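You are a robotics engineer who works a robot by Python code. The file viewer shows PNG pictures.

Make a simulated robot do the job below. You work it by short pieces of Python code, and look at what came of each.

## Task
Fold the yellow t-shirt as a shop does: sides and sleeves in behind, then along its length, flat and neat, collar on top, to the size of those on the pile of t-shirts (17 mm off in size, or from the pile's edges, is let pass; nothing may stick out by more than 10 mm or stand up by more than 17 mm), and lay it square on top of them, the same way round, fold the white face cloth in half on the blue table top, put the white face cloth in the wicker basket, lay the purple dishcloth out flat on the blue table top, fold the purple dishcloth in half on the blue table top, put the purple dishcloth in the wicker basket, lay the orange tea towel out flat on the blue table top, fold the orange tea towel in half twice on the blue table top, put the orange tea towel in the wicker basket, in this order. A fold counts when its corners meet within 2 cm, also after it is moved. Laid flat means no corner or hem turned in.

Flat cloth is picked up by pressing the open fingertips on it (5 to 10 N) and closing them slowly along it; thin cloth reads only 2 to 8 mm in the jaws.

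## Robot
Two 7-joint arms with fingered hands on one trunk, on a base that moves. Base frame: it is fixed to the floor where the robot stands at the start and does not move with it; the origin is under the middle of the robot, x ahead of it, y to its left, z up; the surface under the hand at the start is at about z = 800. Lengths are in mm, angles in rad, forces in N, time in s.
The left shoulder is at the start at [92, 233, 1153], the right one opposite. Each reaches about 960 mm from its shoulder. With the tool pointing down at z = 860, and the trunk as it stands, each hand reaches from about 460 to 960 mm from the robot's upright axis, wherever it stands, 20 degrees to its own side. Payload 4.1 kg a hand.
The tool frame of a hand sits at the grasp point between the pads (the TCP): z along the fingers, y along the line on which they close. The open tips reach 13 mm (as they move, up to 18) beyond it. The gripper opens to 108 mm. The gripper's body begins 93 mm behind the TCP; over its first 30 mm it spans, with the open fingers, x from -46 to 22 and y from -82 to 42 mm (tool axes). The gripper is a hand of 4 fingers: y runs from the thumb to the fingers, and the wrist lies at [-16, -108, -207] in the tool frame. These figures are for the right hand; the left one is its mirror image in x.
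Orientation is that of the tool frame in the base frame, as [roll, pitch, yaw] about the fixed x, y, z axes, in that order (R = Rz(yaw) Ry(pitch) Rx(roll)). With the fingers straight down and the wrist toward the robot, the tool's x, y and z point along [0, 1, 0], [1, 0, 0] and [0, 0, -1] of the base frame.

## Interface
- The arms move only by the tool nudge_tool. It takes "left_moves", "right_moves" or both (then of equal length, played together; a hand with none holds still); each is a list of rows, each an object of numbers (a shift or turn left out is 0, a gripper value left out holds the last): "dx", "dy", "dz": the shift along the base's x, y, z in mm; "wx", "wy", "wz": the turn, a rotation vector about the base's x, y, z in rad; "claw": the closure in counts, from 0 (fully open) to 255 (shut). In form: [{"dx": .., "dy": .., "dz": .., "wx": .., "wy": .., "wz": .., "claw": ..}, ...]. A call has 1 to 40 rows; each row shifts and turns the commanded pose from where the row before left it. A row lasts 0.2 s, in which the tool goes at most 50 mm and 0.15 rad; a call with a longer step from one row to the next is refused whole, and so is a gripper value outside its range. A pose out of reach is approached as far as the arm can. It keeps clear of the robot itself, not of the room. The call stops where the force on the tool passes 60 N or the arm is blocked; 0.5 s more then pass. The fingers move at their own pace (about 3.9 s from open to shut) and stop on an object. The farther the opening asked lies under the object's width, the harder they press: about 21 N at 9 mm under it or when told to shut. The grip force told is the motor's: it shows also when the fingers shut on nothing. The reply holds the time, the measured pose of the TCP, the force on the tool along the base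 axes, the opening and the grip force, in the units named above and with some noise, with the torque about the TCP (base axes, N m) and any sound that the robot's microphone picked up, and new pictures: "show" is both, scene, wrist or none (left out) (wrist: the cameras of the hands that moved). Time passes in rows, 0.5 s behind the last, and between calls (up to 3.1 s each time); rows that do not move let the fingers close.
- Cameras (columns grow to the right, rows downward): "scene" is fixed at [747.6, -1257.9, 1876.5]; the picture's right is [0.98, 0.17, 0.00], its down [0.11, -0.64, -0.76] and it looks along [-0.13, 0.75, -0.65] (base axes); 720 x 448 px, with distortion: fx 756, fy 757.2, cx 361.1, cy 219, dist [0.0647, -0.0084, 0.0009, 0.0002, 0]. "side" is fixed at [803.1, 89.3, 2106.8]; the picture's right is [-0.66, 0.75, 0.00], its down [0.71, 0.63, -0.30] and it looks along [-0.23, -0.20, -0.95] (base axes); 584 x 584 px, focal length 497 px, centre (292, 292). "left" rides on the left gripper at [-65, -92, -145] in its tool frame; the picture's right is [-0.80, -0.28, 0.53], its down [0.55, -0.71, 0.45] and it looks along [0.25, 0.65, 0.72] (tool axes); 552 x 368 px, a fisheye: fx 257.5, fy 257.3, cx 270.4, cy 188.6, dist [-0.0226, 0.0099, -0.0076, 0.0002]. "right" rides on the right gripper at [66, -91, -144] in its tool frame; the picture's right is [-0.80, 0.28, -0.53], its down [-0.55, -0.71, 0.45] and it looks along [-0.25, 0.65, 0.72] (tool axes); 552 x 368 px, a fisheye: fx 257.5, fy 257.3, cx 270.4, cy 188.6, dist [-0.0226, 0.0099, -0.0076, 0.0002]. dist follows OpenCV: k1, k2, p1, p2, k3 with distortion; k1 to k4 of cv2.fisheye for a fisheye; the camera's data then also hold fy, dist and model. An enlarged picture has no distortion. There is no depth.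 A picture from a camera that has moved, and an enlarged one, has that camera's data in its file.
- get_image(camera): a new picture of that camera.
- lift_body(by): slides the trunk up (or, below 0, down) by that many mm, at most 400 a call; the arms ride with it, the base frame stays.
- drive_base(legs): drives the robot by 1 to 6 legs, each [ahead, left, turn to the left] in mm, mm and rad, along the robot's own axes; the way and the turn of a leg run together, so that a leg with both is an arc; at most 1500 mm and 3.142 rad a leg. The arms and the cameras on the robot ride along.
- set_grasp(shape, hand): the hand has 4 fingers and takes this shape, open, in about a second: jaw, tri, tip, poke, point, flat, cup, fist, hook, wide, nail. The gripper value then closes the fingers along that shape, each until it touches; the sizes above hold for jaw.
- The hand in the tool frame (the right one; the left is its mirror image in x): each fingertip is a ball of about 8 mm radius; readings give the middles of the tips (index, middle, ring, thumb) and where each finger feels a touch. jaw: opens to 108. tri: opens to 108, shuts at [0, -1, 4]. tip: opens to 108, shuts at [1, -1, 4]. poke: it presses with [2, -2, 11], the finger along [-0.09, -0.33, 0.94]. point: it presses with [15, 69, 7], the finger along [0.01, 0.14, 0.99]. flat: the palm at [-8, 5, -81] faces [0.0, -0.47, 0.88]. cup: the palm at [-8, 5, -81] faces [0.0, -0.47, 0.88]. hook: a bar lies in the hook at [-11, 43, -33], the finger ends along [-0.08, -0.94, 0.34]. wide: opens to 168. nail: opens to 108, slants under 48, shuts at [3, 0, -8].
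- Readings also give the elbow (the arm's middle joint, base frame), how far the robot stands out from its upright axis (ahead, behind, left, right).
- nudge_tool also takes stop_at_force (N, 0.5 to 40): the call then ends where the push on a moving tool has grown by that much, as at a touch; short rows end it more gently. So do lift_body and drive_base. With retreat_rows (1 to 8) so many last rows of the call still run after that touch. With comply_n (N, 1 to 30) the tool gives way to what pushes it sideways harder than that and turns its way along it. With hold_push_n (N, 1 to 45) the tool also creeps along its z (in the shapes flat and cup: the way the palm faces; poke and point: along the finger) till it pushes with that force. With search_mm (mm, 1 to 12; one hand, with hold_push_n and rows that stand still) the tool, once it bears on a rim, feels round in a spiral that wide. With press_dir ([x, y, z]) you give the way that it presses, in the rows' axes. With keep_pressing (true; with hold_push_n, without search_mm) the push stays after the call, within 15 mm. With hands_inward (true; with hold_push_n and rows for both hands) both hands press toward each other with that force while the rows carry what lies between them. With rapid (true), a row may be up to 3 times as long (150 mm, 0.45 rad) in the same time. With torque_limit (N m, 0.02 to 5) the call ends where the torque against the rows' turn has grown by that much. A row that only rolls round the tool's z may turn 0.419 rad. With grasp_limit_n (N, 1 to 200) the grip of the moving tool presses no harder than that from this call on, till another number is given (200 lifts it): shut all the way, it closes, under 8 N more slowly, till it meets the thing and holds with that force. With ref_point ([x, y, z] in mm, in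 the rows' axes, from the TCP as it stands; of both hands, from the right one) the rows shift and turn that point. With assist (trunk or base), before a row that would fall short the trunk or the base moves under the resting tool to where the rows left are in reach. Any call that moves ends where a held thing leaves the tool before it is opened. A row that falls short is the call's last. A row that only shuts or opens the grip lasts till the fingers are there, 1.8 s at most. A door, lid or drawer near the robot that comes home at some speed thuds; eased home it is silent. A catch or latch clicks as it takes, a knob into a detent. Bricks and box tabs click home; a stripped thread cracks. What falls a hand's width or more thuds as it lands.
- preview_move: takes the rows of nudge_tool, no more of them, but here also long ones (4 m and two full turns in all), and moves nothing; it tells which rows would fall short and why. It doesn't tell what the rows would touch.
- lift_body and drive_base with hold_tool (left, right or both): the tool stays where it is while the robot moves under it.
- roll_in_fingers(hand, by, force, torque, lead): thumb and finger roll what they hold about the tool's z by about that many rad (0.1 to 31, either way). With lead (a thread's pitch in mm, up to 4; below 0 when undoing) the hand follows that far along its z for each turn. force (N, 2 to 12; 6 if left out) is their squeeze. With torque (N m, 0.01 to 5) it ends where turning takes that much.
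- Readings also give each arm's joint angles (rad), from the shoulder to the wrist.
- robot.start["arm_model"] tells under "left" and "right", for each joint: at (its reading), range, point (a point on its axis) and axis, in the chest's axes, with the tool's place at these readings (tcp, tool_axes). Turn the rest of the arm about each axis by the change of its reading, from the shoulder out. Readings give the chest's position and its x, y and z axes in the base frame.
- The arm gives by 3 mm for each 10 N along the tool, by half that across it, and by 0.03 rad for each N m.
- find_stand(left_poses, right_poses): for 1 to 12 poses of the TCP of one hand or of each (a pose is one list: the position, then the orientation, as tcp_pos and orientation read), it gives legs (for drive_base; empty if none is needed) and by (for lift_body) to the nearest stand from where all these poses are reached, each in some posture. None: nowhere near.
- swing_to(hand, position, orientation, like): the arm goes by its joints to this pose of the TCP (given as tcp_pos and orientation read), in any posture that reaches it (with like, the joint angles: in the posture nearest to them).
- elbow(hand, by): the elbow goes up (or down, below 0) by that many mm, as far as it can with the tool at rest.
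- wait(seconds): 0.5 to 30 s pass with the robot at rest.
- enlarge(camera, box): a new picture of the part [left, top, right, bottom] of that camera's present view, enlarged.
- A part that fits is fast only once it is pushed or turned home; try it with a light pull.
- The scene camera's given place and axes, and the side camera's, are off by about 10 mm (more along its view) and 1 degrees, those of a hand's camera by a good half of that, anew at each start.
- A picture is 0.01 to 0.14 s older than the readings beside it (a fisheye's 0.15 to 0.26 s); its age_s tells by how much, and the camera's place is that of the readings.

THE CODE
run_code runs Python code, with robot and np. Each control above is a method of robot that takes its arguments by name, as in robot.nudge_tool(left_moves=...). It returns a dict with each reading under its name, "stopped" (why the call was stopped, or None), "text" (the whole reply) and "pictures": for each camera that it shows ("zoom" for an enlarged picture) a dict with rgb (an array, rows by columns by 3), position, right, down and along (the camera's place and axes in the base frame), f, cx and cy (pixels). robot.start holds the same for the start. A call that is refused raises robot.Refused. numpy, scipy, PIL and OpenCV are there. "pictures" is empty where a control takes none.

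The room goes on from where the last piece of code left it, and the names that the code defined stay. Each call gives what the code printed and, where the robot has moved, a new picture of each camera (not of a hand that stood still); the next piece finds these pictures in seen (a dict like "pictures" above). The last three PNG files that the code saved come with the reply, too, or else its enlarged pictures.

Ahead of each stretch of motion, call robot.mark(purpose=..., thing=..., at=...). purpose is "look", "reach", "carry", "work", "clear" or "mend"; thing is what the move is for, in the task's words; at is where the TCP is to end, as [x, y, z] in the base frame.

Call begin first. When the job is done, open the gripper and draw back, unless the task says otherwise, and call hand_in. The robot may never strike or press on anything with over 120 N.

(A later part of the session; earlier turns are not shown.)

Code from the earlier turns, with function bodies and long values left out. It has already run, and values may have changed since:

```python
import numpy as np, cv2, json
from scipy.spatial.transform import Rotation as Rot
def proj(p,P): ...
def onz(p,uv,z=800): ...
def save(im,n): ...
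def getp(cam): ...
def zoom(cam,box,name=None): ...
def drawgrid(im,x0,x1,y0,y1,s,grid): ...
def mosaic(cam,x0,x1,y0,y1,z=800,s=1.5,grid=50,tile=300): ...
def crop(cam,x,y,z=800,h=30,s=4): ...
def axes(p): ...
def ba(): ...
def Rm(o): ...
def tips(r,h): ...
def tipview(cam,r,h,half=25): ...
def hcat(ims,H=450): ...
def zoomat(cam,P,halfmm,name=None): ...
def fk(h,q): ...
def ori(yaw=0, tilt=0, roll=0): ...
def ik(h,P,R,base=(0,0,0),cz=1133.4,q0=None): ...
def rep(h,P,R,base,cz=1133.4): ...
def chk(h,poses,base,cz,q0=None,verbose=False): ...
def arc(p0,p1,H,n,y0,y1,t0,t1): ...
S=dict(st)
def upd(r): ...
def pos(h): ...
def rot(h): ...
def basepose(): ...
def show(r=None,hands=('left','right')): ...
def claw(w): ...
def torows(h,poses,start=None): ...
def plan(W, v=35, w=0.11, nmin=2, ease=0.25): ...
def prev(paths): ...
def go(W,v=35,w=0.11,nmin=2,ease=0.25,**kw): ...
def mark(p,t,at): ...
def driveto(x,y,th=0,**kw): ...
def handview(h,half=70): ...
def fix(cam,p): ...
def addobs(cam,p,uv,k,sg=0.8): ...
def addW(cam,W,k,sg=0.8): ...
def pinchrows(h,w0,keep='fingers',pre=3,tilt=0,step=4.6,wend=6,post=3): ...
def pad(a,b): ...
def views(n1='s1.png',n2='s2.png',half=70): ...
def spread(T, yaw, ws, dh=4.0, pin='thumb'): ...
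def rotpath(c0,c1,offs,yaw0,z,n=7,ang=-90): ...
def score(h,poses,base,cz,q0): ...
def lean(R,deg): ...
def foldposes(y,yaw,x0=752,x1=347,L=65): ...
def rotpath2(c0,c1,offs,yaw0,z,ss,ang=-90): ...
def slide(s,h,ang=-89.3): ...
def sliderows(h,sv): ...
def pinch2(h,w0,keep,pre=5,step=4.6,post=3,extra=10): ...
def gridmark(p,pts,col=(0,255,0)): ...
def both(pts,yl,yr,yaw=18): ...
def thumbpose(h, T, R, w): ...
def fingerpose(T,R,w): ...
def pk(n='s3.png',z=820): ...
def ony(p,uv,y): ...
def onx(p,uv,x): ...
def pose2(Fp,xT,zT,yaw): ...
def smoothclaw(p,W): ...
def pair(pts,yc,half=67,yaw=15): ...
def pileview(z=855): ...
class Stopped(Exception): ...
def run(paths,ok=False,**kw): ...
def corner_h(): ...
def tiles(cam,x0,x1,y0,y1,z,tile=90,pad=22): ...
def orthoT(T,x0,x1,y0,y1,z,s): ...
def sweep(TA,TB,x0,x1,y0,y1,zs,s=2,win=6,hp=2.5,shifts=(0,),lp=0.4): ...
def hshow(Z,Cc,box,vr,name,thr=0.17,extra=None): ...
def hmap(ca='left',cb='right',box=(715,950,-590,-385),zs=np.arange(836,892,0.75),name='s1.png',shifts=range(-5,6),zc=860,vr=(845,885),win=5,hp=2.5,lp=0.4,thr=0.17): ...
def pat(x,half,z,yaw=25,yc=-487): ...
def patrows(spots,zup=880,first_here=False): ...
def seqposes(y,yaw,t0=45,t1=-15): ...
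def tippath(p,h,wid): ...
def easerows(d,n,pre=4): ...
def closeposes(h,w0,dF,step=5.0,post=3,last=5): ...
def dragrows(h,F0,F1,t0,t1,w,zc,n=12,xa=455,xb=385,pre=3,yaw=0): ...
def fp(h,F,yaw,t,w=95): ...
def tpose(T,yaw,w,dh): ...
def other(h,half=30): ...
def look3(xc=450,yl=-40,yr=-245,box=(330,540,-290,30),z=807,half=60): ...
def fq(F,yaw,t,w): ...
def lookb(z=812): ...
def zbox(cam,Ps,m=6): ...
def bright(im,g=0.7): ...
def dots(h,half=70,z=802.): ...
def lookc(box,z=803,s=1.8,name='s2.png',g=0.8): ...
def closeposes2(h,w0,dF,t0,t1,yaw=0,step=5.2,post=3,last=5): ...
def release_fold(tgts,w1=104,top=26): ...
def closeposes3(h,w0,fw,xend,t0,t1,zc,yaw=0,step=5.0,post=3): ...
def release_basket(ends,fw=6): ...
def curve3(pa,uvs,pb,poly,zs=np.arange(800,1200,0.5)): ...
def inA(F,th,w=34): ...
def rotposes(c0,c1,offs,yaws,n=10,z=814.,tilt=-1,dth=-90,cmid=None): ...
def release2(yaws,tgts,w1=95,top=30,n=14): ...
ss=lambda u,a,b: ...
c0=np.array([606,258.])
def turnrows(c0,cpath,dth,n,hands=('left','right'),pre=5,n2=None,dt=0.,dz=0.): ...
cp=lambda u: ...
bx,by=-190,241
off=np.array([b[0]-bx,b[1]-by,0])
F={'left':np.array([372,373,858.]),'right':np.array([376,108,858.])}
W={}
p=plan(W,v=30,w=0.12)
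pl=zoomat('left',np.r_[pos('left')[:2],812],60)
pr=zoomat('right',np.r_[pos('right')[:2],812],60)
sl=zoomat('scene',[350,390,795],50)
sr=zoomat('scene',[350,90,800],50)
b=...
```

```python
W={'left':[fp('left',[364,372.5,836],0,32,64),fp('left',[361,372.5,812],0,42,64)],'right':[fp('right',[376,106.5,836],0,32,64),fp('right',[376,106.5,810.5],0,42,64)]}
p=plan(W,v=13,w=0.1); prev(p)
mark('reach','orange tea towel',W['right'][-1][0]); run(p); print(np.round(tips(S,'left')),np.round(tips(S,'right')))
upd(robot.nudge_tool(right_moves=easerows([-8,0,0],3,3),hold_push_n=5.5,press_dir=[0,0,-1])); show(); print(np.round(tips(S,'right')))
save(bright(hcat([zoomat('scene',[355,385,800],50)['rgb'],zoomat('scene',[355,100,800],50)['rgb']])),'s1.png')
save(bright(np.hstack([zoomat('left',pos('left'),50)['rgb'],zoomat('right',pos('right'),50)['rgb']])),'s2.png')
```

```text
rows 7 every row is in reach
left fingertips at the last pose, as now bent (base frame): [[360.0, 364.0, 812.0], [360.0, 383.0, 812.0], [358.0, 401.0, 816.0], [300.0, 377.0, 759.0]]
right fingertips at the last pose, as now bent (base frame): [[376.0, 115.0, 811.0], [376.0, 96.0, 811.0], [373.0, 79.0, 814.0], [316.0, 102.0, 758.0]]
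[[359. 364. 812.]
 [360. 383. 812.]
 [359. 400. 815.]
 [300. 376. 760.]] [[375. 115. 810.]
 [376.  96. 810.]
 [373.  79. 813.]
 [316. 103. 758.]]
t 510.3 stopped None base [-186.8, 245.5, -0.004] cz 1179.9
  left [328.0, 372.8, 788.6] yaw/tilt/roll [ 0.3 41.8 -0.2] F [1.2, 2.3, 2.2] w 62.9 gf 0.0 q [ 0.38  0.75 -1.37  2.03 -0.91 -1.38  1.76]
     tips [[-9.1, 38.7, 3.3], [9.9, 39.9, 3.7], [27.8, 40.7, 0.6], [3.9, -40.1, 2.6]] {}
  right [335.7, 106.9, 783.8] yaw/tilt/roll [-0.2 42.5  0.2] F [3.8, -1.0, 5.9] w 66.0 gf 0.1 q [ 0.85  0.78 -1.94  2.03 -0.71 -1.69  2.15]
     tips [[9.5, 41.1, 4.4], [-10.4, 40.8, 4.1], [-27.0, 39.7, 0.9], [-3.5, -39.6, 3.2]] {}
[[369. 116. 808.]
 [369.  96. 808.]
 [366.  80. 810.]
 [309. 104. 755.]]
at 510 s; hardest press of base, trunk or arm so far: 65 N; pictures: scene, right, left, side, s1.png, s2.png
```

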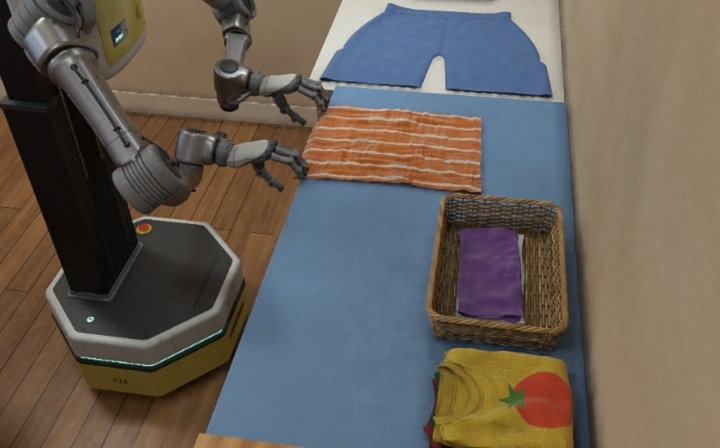

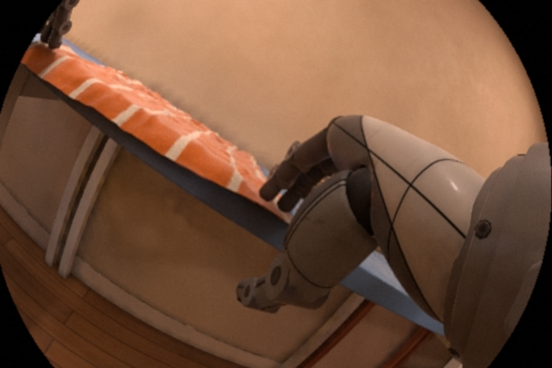

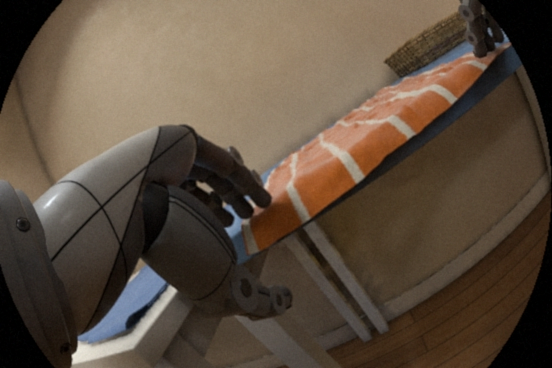

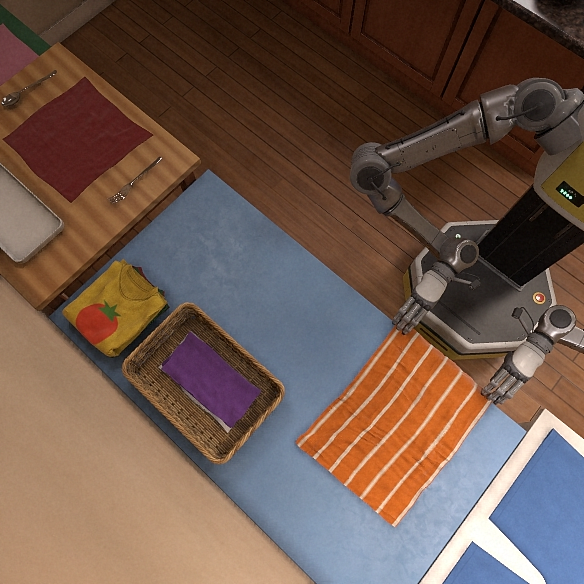

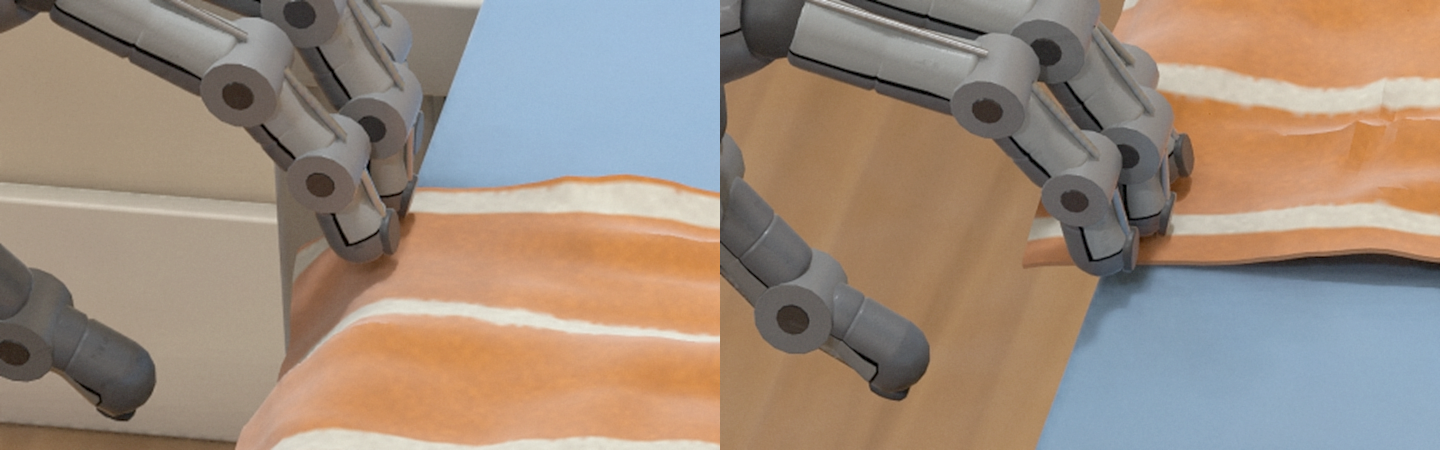

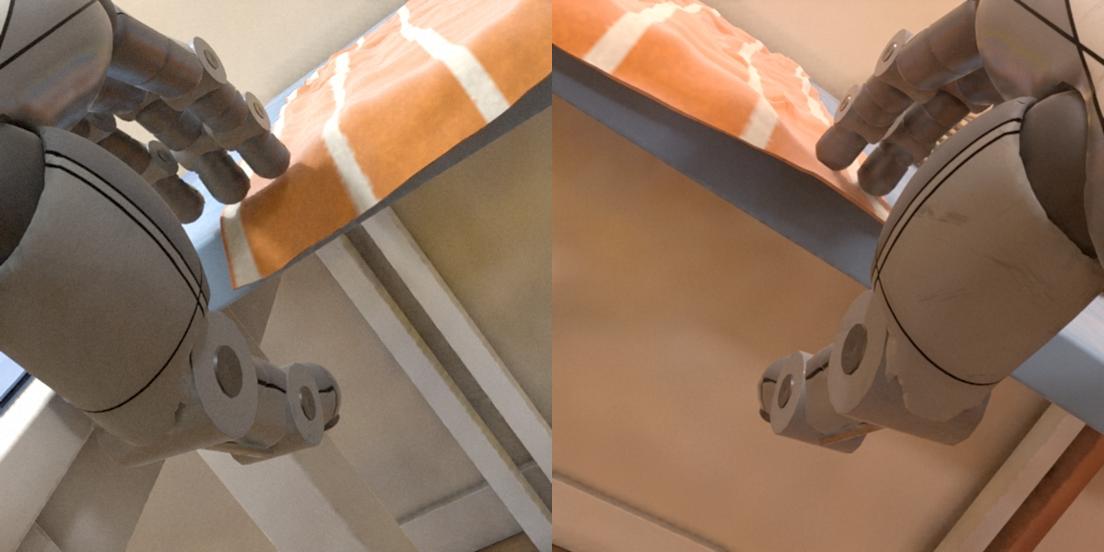

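```python
ws=[58,52,46,40,34,28,22,16,10,5,0,0,0,0]
def clamp(h,F0,F1,ts,ws=ws,yaw=0):
    out=[]; n=len([w for w in ws if w>0])+1
    for i,w in enumerate(ws):
        f=np.clip((i-(n-6))/5,0,1); R=ori(yaw,ts[min(i,len(ts)-1)]); P,_,c=fingerpose(np.array(F0,float)*(1-f)+np.array(F1,float)*f,R,max(w,2)); out.append((P,R,claw(w)))
    return out
p={'left':clamp('left',[362,372.5,812],[360,372.5,811],[47,53,59,64,66,66,64,60,56,53,52]),'right':clamp('right',[369,106.5,809.5],[362,106.5,810.5],[44,46,48,50,51,52])}
prev(p); mark('reach','orange tea towel',p['right'][-1][0])
run(p,grasp_limit_n=12); show()
save(bright(hcat([zoomat('scene',[355,385,800],50)['rgb'],zoomat('scene',[355,100,800],50)['rgb']])),'s1.png')
save(bright(np.hstack([zoomat('left',pos('left'),45)['rgb'],zoomat('right',pos('right'),45)['rgb']])),'s2.png'); lookc((300,820,40,440),z=803,s=1.4,name='s3.png')
```

```text
rows 14 every row is in reach
left fingertips at the last pose, as now bent (base frame): [[378.0, 363.0, 835.0], [379.0, 382.0, 835.0], [376.0, 400.0, 839.0], [329.0, 376.0, 773.0]]
right fingertips at the last pose, as now bent (base frame): [[382.0, 115.0, 833.0], [381.0, 96.0, 833.0], [377.0, 79.0, 835.0], [330.0, 102.0, 770.0]]
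t 513.6 stopped None base [-186.8, 245.5, -0.004] cz 1179.3
  left [350.8, 372.0, 807.8] yaw/tilt/roll [-0.4 52.4  0.5] F [1.1, 2.0, 6.2] w 0.0 gf 12.0 q [ 0.4   0.74 -1.36  1.92 -1.08 -1.36  1.86]
     tips [[-10.3, 4.7, 4.5], [10.3, 4.4, 5.8], [27.2, -0.6, 0.9], [-0.9, -8.1, 4.0]] {}
  right [351.1, 106.0, 804.9] yaw/tilt/roll [ 0.1 51.7 -0.1] F [-0.8, -0.5, 1.8] w 3.7 gf 0.1 q [ 0.86  0.76 -1.94  1.96 -0.82 -1.74  2.17]
     tips [[9.1, 5.9, 4.9], [-10.3, 24.6, 4.0], [-27.3, 1.0, 0.7], [1.1, -9.2, 4.5]] {}
at 514 s; hardest press of base, trunk or arm so far: 65 N; pictures: scene, right, left, side, s1.png, s2.png, s3.png
```

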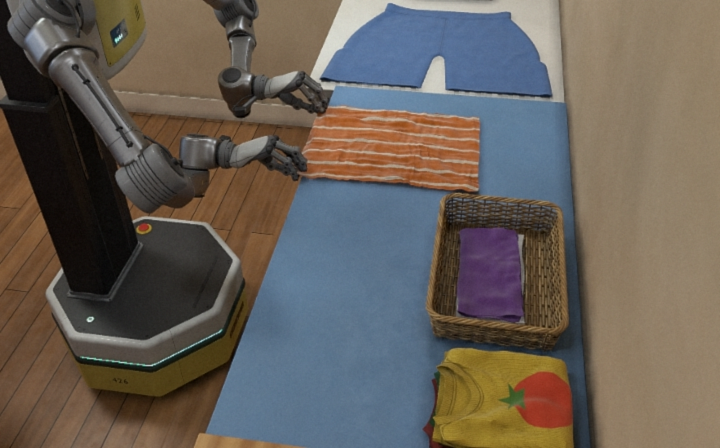

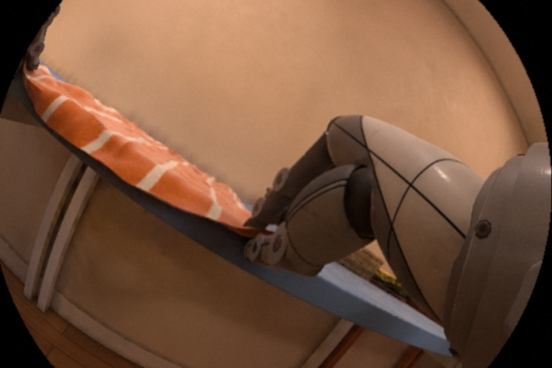

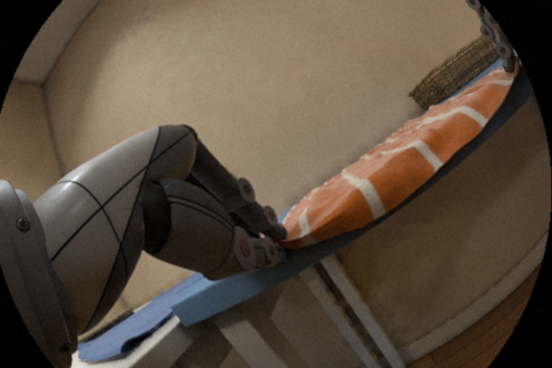

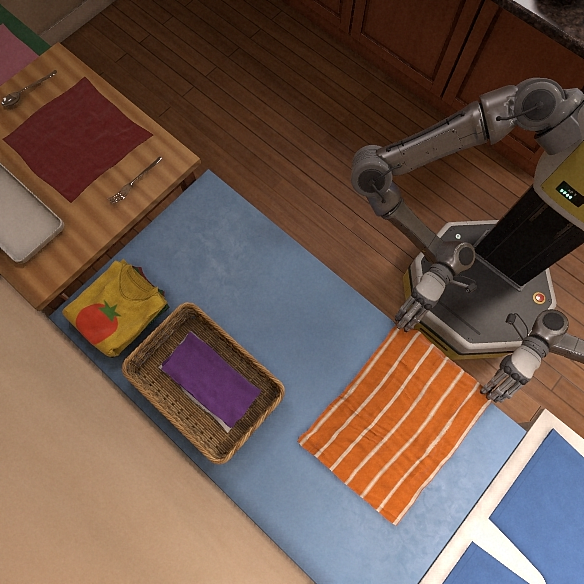

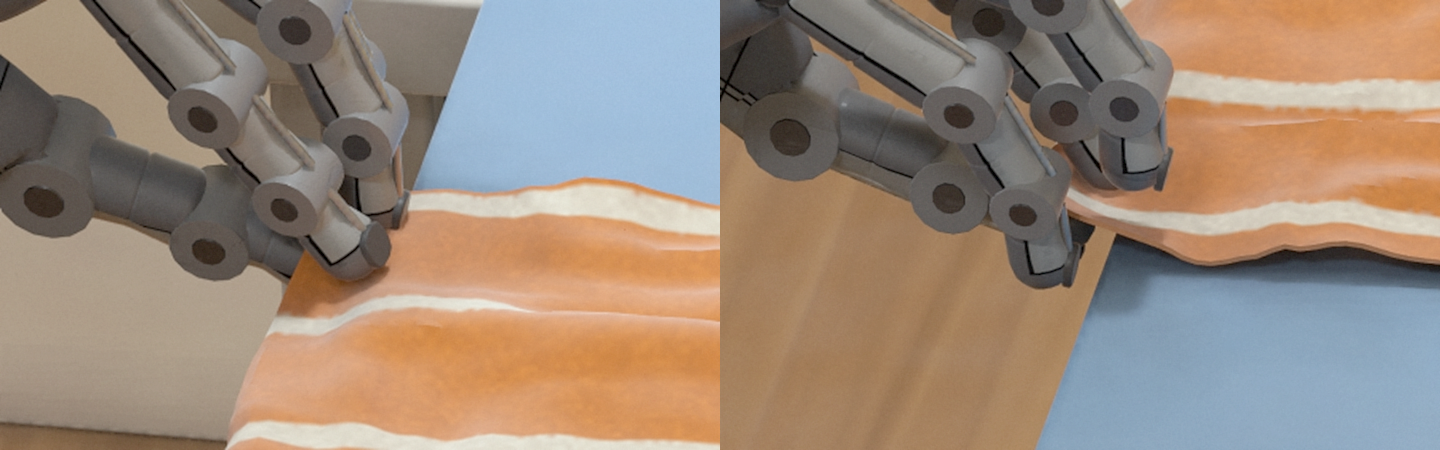

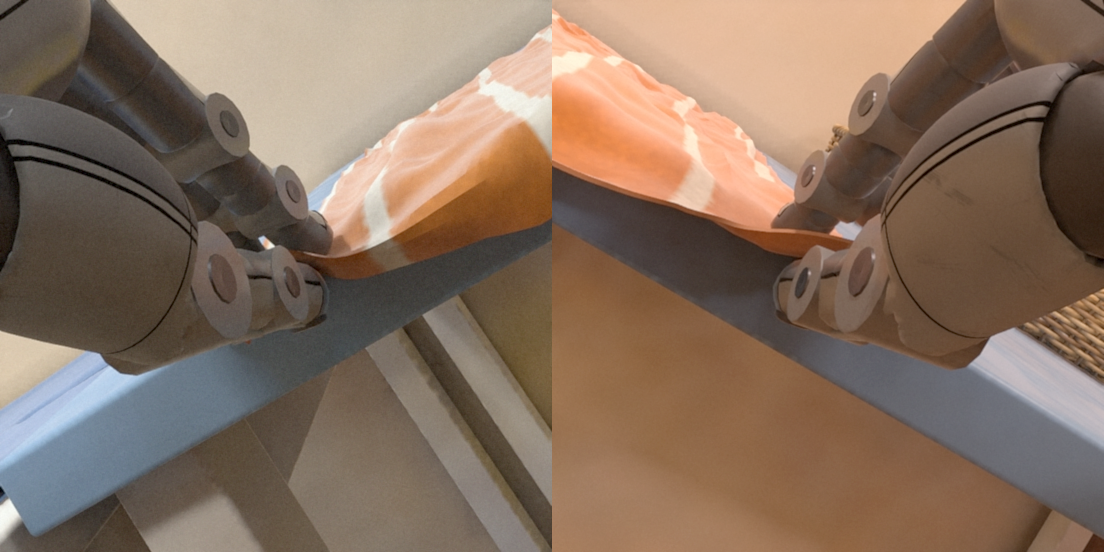

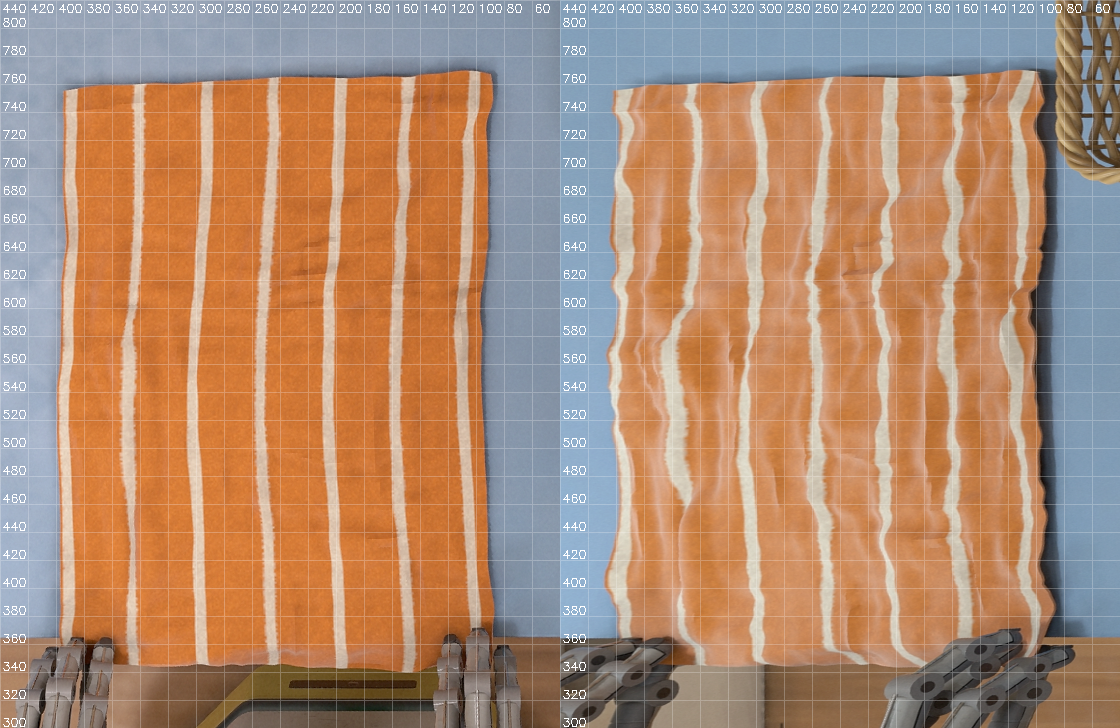

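```python
rows=[dict(dx=-1.,dz=1.5,claw=255),dict(dx=-0.5,dz=1.,claw=255),dict(claw=255),dict(claw=255)]
upd(robot.nudge_tool(left_moves=rows,right_moves=rows,grasp_limit_n=14)); show()
save(bright(hcat([zoomat('scene',[355,385,800],50)['rgb'],zoomat('scene',[355,100,800],50)['rgb']])),'s1.png')
save(bright(np.hstack([zoomat('left',pos('left'),35)['rgb'],zoomat('right',pos('right'),35)['rgb']])),'s2.png')
```

```text
t 514.9 stopped None base [-186.8, 245.5, -0.004] cz 1179.2
  left [350.0, 371.9, 808.7] yaw/tilt/roll [-0.4 52.3  0.4] F [1.8, 3.3, 1.9] w 0.0 gf 13.9 q [ 0.4   0.74 -1.36  1.93 -1.08 -1.36  1.85]
     tips [[-8.7, 5.1, 5.1], [9.6, 3.3, 6.1], [27.2, -0.6, 0.9], [-0.9, -8.1, 4.0]] {}
  right [350.9, 105.9, 807.2] yaw/tilt/roll [ 0.1 51.7 -0.2] F [1.0, -1.4, 3.1] w 0.0 gf 6.1 q [ 0.86  0.77 -1.94  1.97 -0.83 -1.74  2.16]
     tips [[9.2, 5.3, 5.1], [-9.9, 6.7, 6.3], [-26.6, 0.3, 0.1], [1.2, -10.8, 4.0]] {}
at 515 s; hardest press of base, trunk or arm so far: 65 N; pictures: scene, side, s1.png, s2.png
```

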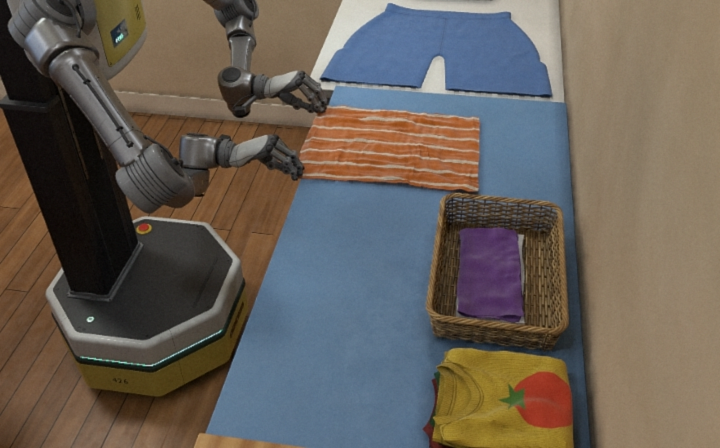

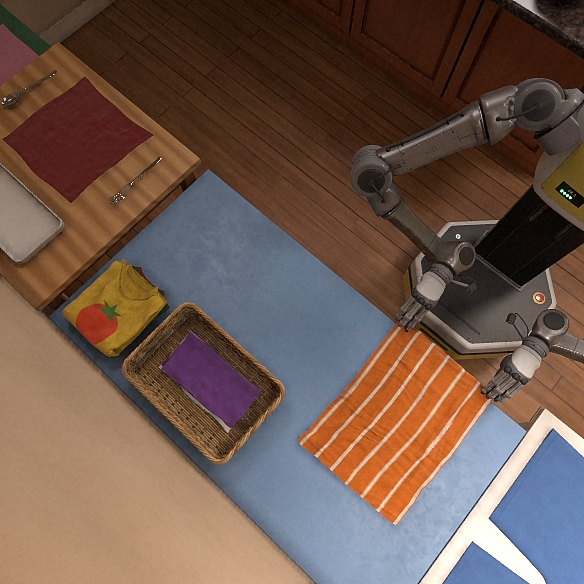

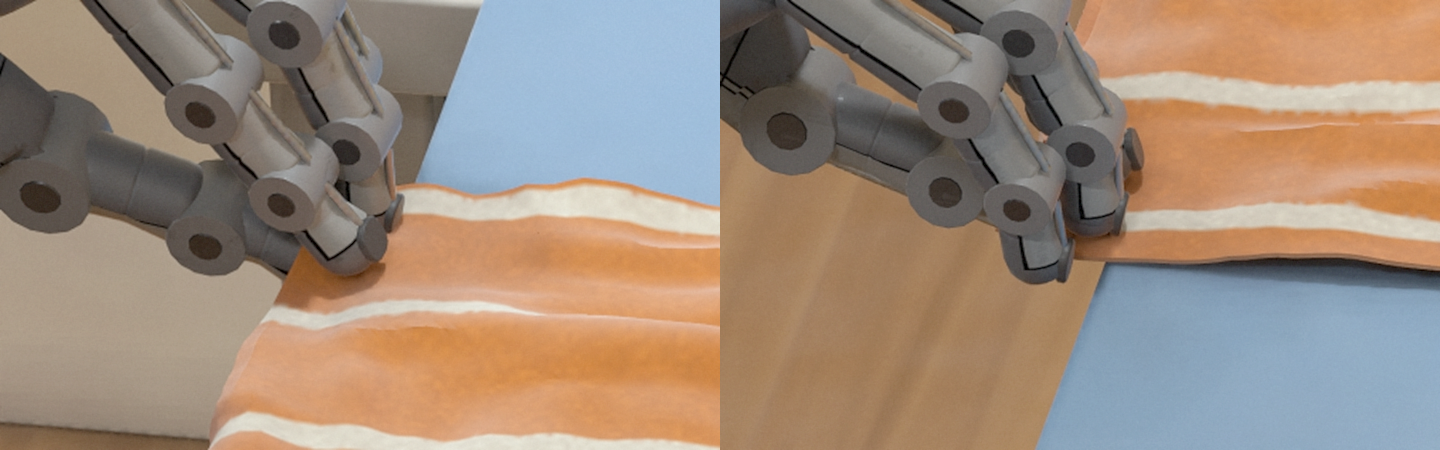

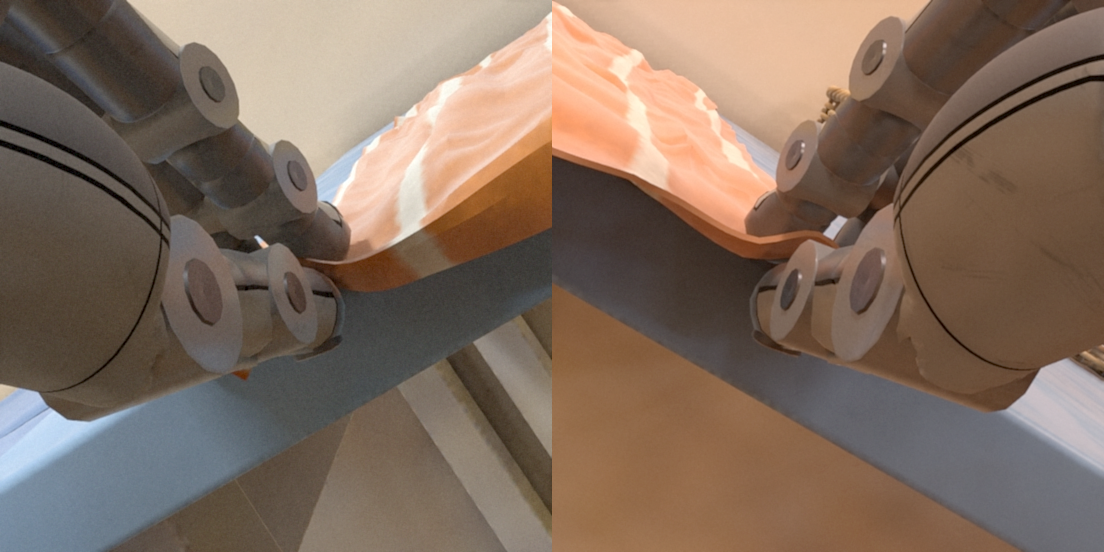

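```python
yl,yr=372.5,106.
pts=[(355,826,47),(374,858,38),(420,905,26),(470,945,15),(502,963,7)]
p=plan({'left':[([x,yl,z],ori(0,t)) for x,z,t in pts],'right':[([x,yr,z],ori(0,t)) for x,z,t in pts]},v=24,w=0.09); prev(p)
mark('work','orange tea towel',[735,109,838]); run(p); show()
assert S['right_gripper_force']>8
driveto(-100,245.5,-0.004); show()
save(bright(hcat([zoomat('scene',[600,240,880],170)['rgb']],500)),'s1.png'); lookc((480,820,40,440),z=803,s=1.4,name='s3.png')
save(bright(np.hstack([zoomat('left',pos('left'),45)['rgb'],zoomat('right',pos('right'),45)['rgb']])),'s2.png')
```

```text
rows 13 every row is in reach
left fingertips at the last pose, as now bent (base frame): [[507.0, 364.0, 958.0], [506.0, 382.0, 957.0], [502.0, 400.0, 962.0], [494.0, 372.0, 958.0]]
right fingertips at the last pose, as now bent (base frame): [[508.0, 116.0, 957.0], [509.0, 96.0, 957.0], [502.0, 79.0, 962.0], [495.0, 107.0, 957.0]]
t 518.5 stopped None base [-186.8, 245.5, -0.004] cz 1178.7
  left [502.0, 372.4, 963.3] yaw/tilt/roll [-0.1  7.1  0.1] F [-0.5, 0.3, 0.0] w 0.0 gf 14.2 q [ 0.98  0.76 -0.94  2.    0.53 -1.53  1.24]
     tips [[-8.7, 5.1, 5.1], [9.3, 3.5, 7.8], [27.2, -0.6, 0.9], [-0.9, -8.1, 4.0]] {}
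  right [501.8, 106.1, 962.1] yaw/tilt/roll [0.1 7.  0.2] F [0.7, -1.1, -1.1] w 0.0 gf 14.2 q [ 1.44  0.98 -1.58  2.04  0.68 -1.18  1.65]
     tips [[10.9, 5.5, 5.2], [-9.3, 5.8, 5.9], [-26.6, 0.3, 0.1], [0.5, -6.0, 3.5]] {}
t 520.3 stopped None base [-104.0, 242.1, 0.0] cz 1178.7
  left [588.7, 372.3, 963.0] yaw/tilt/roll [-0.1  7.1  0.1] F [0.0, 0.2, 0.8] w 0.0 gf 14.5 q [ 0.98  0.76 -0.94  2.    0.53 -1.53  1.24]
     tips [[-8.7, 5.1, 5.1], [9.3, 3.5, 7.8], [27.2, -0.6, 0.9], [-0.9, -8.1, 4.0]] {}
  right [588.7, 106.1, 962.0] yaw/tilt/roll [0.1 6.9 0.2] F [-0.2, -1.0, -0.7] w 0.0 gf 14.2 q [ 1.44  0.98 -1.58  2.04  0.68 -1.18  1.65]
     tips [[10.9, 5.5, 5.2], [-9.3, 5.8, 5.9], [-26.6, 0.3, 0.1], [0.5, -6.0, 3.5]] {}
at 521 s; hardest press of base, trunk or arm so far: 65 N; pictures: scene, right, left, side, s1.png, s3.png, s2.png
```

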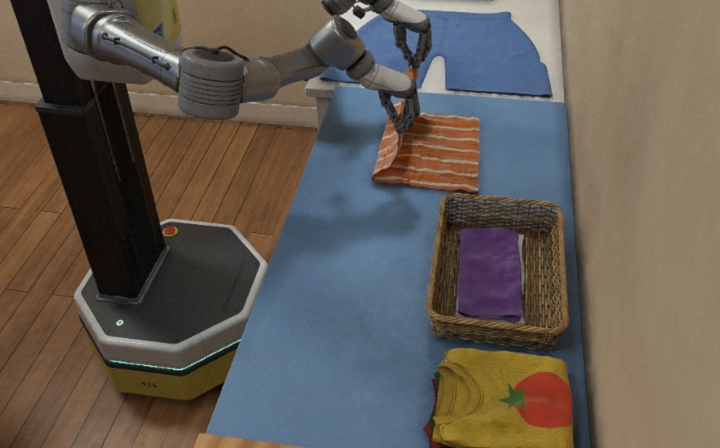

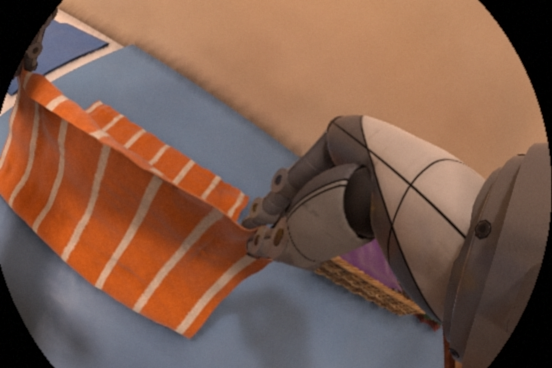

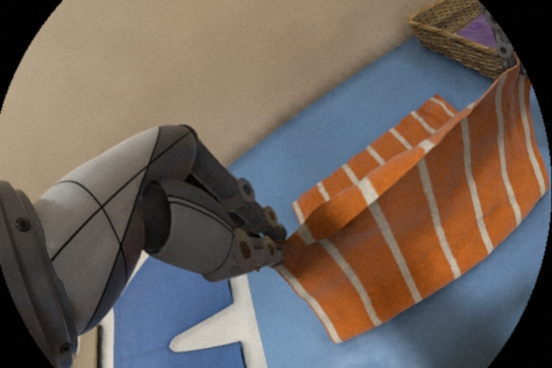

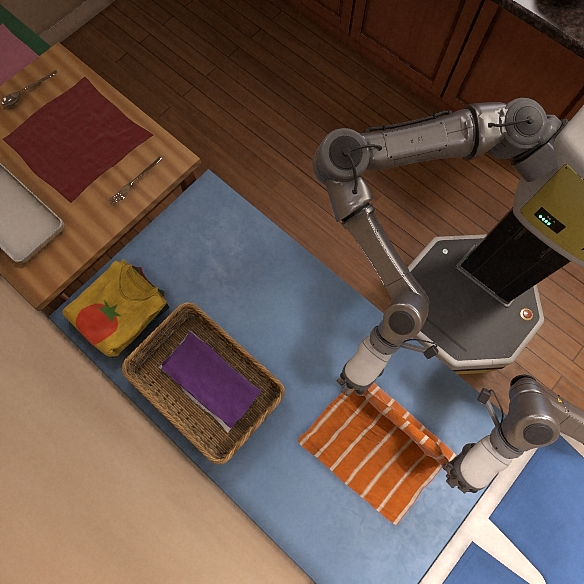

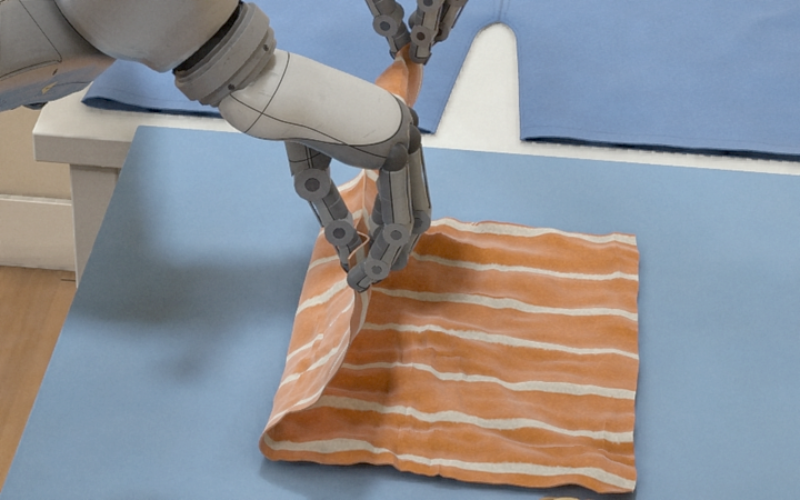

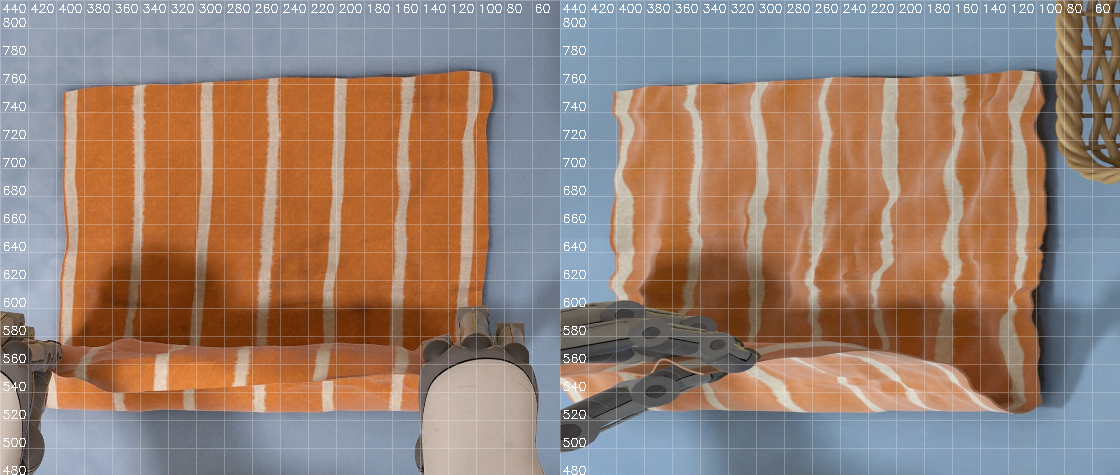

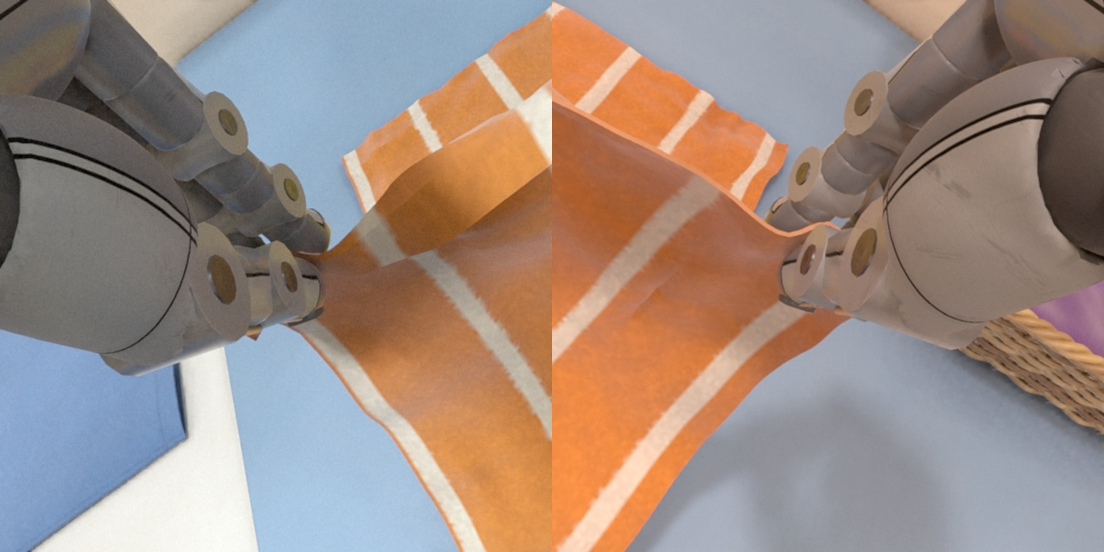

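```python
pts=[(0.36,940,-2),(0.64,900,-10),(0.86,860,-17),(1.0,838,-20)]
xe={'left':719,'right':733}; ye={'left':374.5,'right':106.5}
W={h:[([589+(xe[h]-589)*a,pos(h)[1]+(ye[h]-pos(h)[1])*min(1,a*2)+(-2 if h=='right' else 0),z],ori(0,t)) for a,z,t in pts] for h in xe}
p=plan(W,v=20,w=0.09); prev(p); run(p); show()
save(bright(hcat([zoomat('scene',[660,240,820],130)['rgb']],500)),'s1.png'); lookc((480,820,40,440),z=805,s=1.4,name='s3.png')
save(bright(np.hstack([zoomat('left',pos('left')+[10,0,-10],50)['rgb'],zoomat('right',pos('right')+[10,0,-10],50)['rgb']])),'s2.png')
```

```text
rows 13 every row is in reach
left fingertips at the last pose, as now bent (base frame): [[722.0, 366.0, 832.0], [720.0, 384.0, 830.0], [719.0, 402.0, 837.0], [710.0, 374.0, 837.0]]
right fingertips at the last pose, as now bent (base frame): [[736.0, 115.0, 831.0], [737.0, 95.0, 830.0], [733.0, 77.0, 838.0], [726.0, 105.0, 836.0]]
t 523.8 stopped None base [-104.1, 242.1, 0.0] cz 1178.1
  left [720.7, 375.2, 836.5] yaw/tilt/roll [ -0.2 -20.1  -0.1] F [-1.0, -1.0, 0.7] w 0.0 gf 14.0 q [ 1.25  0.35 -1.    0.76  1.02 -1.27  0.62]
     tips [[-8.4, 5.8, 4.6], [9.3, 3.5, 7.8], [27.2, -0.6, 0.9], [-0.1, -6.2, 3.8]] {}
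  right [737.2, 105.5, 835.6] yaw/tilt/roll [  0.  -20.2   0.2] F [-2.2, 1.4, -0.1] w 0.0 gf 14.0 q [ 1.43  0.28 -1.5   0.5   1.56 -1.07  0.52]
     tips [[10.9, 5.5, 5.2], [-9.3, 5.8, 5.9], [-26.6, 0.3, 0.1], [0.5, -6.0, 3.5]] {}
at 524 s; hardest press of base, trunk or arm so far: 65 N; pictures: scene, right, left, side, s1.png, s3.png, s2.png
```

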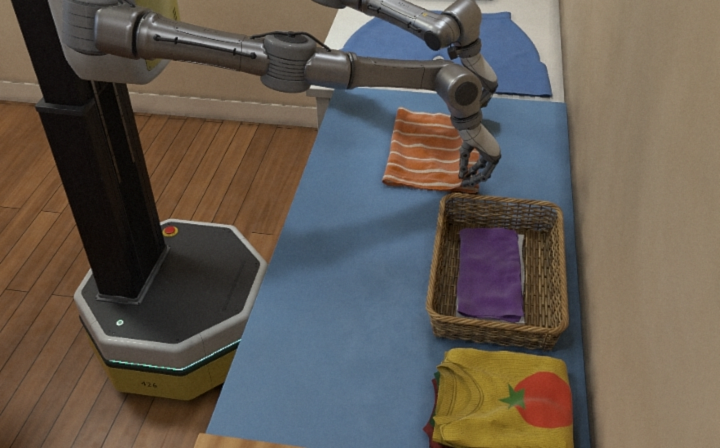

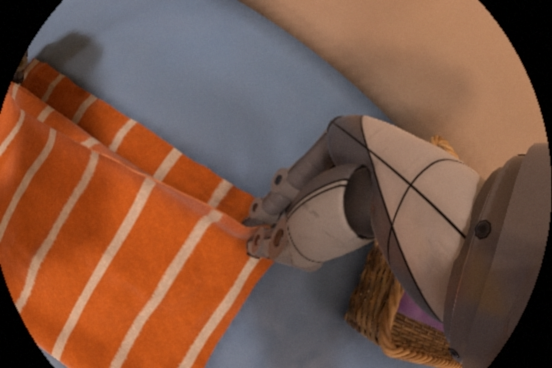

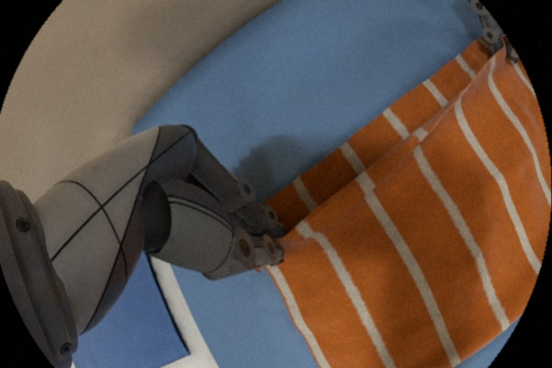

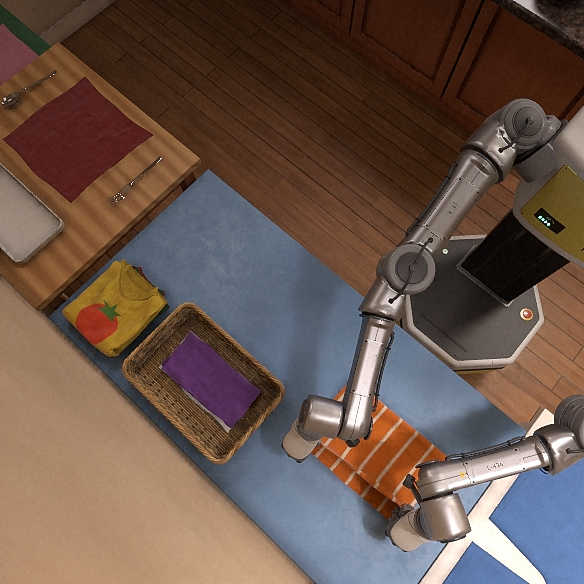

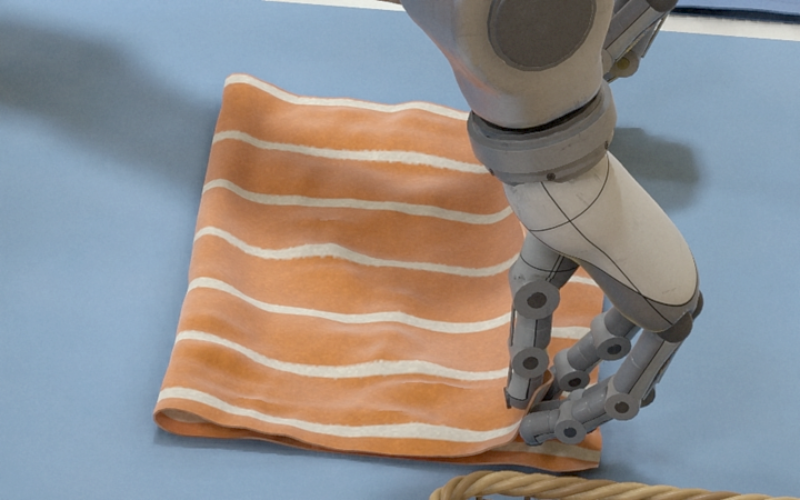

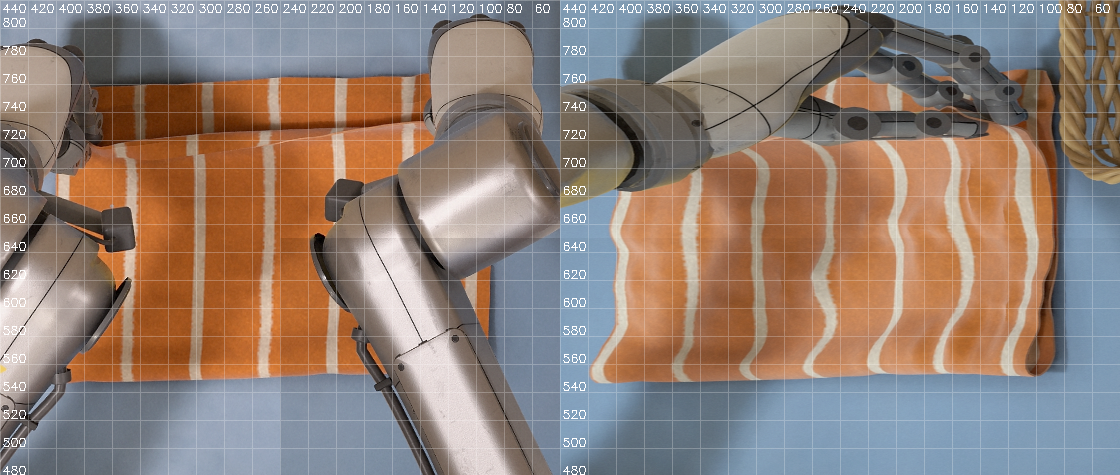

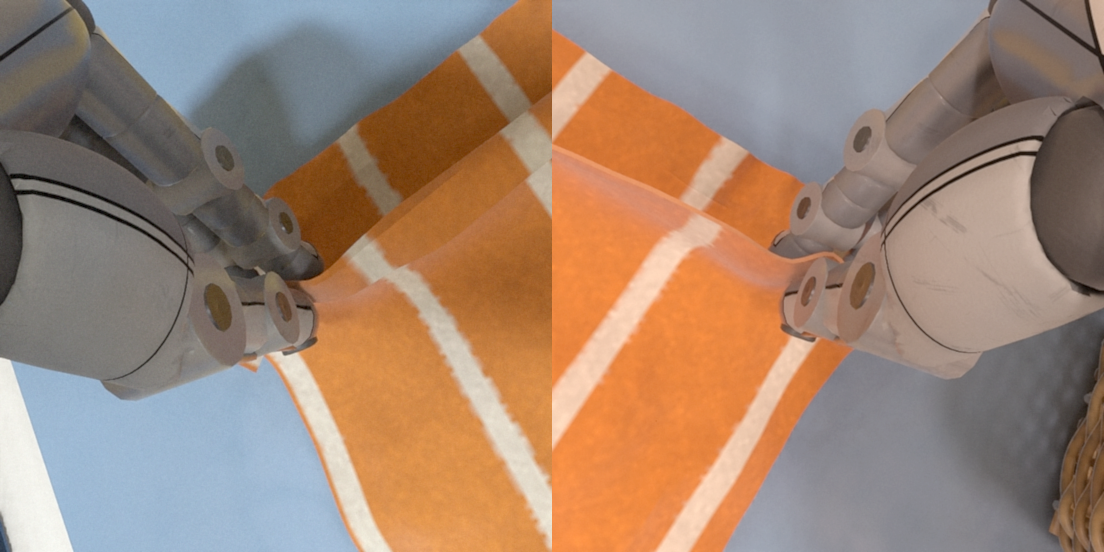

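```python
zl=zoomat('left',pos('left'),25); zr=zoomat('right',pos('right'),25); ims=[]
for h,p_ in (('left',zl),('right',zr)):
    im=bright(p_['rgb']).copy()
    for d in (0,10,20,30):
        for x in (-20,-10,0,10,20):
            q=proj(p_,pos(h)+rot(h)@[x,-1,4-d]); cv2.circle(im,tuple(int(a) for a in q),2,(0,255,0) if x else (0,0,255),-1)
        cv2.putText(im,str(d),tuple(int(a) for a in proj(p_,pos(h)+rot(h)@[-22 if h=='left' else 22,-1,4-d])),0,0.4,(255,255,255))
    ims.append(im)
save(np.hstack(ims),'s1.png'); sc=zoomat('scene',pos('right')+[0,-10,-10],45); save(bright(sc['rgb']),'s2.png'); print(proj(sc,pos('right')))
for t in (-20,-14,-10): print(rep('right',np.array([750,107,821.]),ori(0,t),basepose(),1178))
```

```text
[369.88925865 150.16449769]
r [750 107 821] e=15 m=0.33(j4) q=[ 1.4  0.2 -1.5  0.4  1.6 -1.   0.5] el=[ 362   51 1120]
r [750 107 821] e=0 m=0.38(j4) q=[ 1.4  0.2 -1.4  0.4  1.4 -1.   0.5] el=[ 361   42 1113]
r [750 107 821] e=0 m=0.67(j4) q=[ 1.2  0.3 -1.1  0.7  0.9 -1.1  0.7] el=[ 353   -8 1079]
at 524 s; hardest press of base, trunk or arm so far: 65 N; pictures: s1.png, s2.png
```

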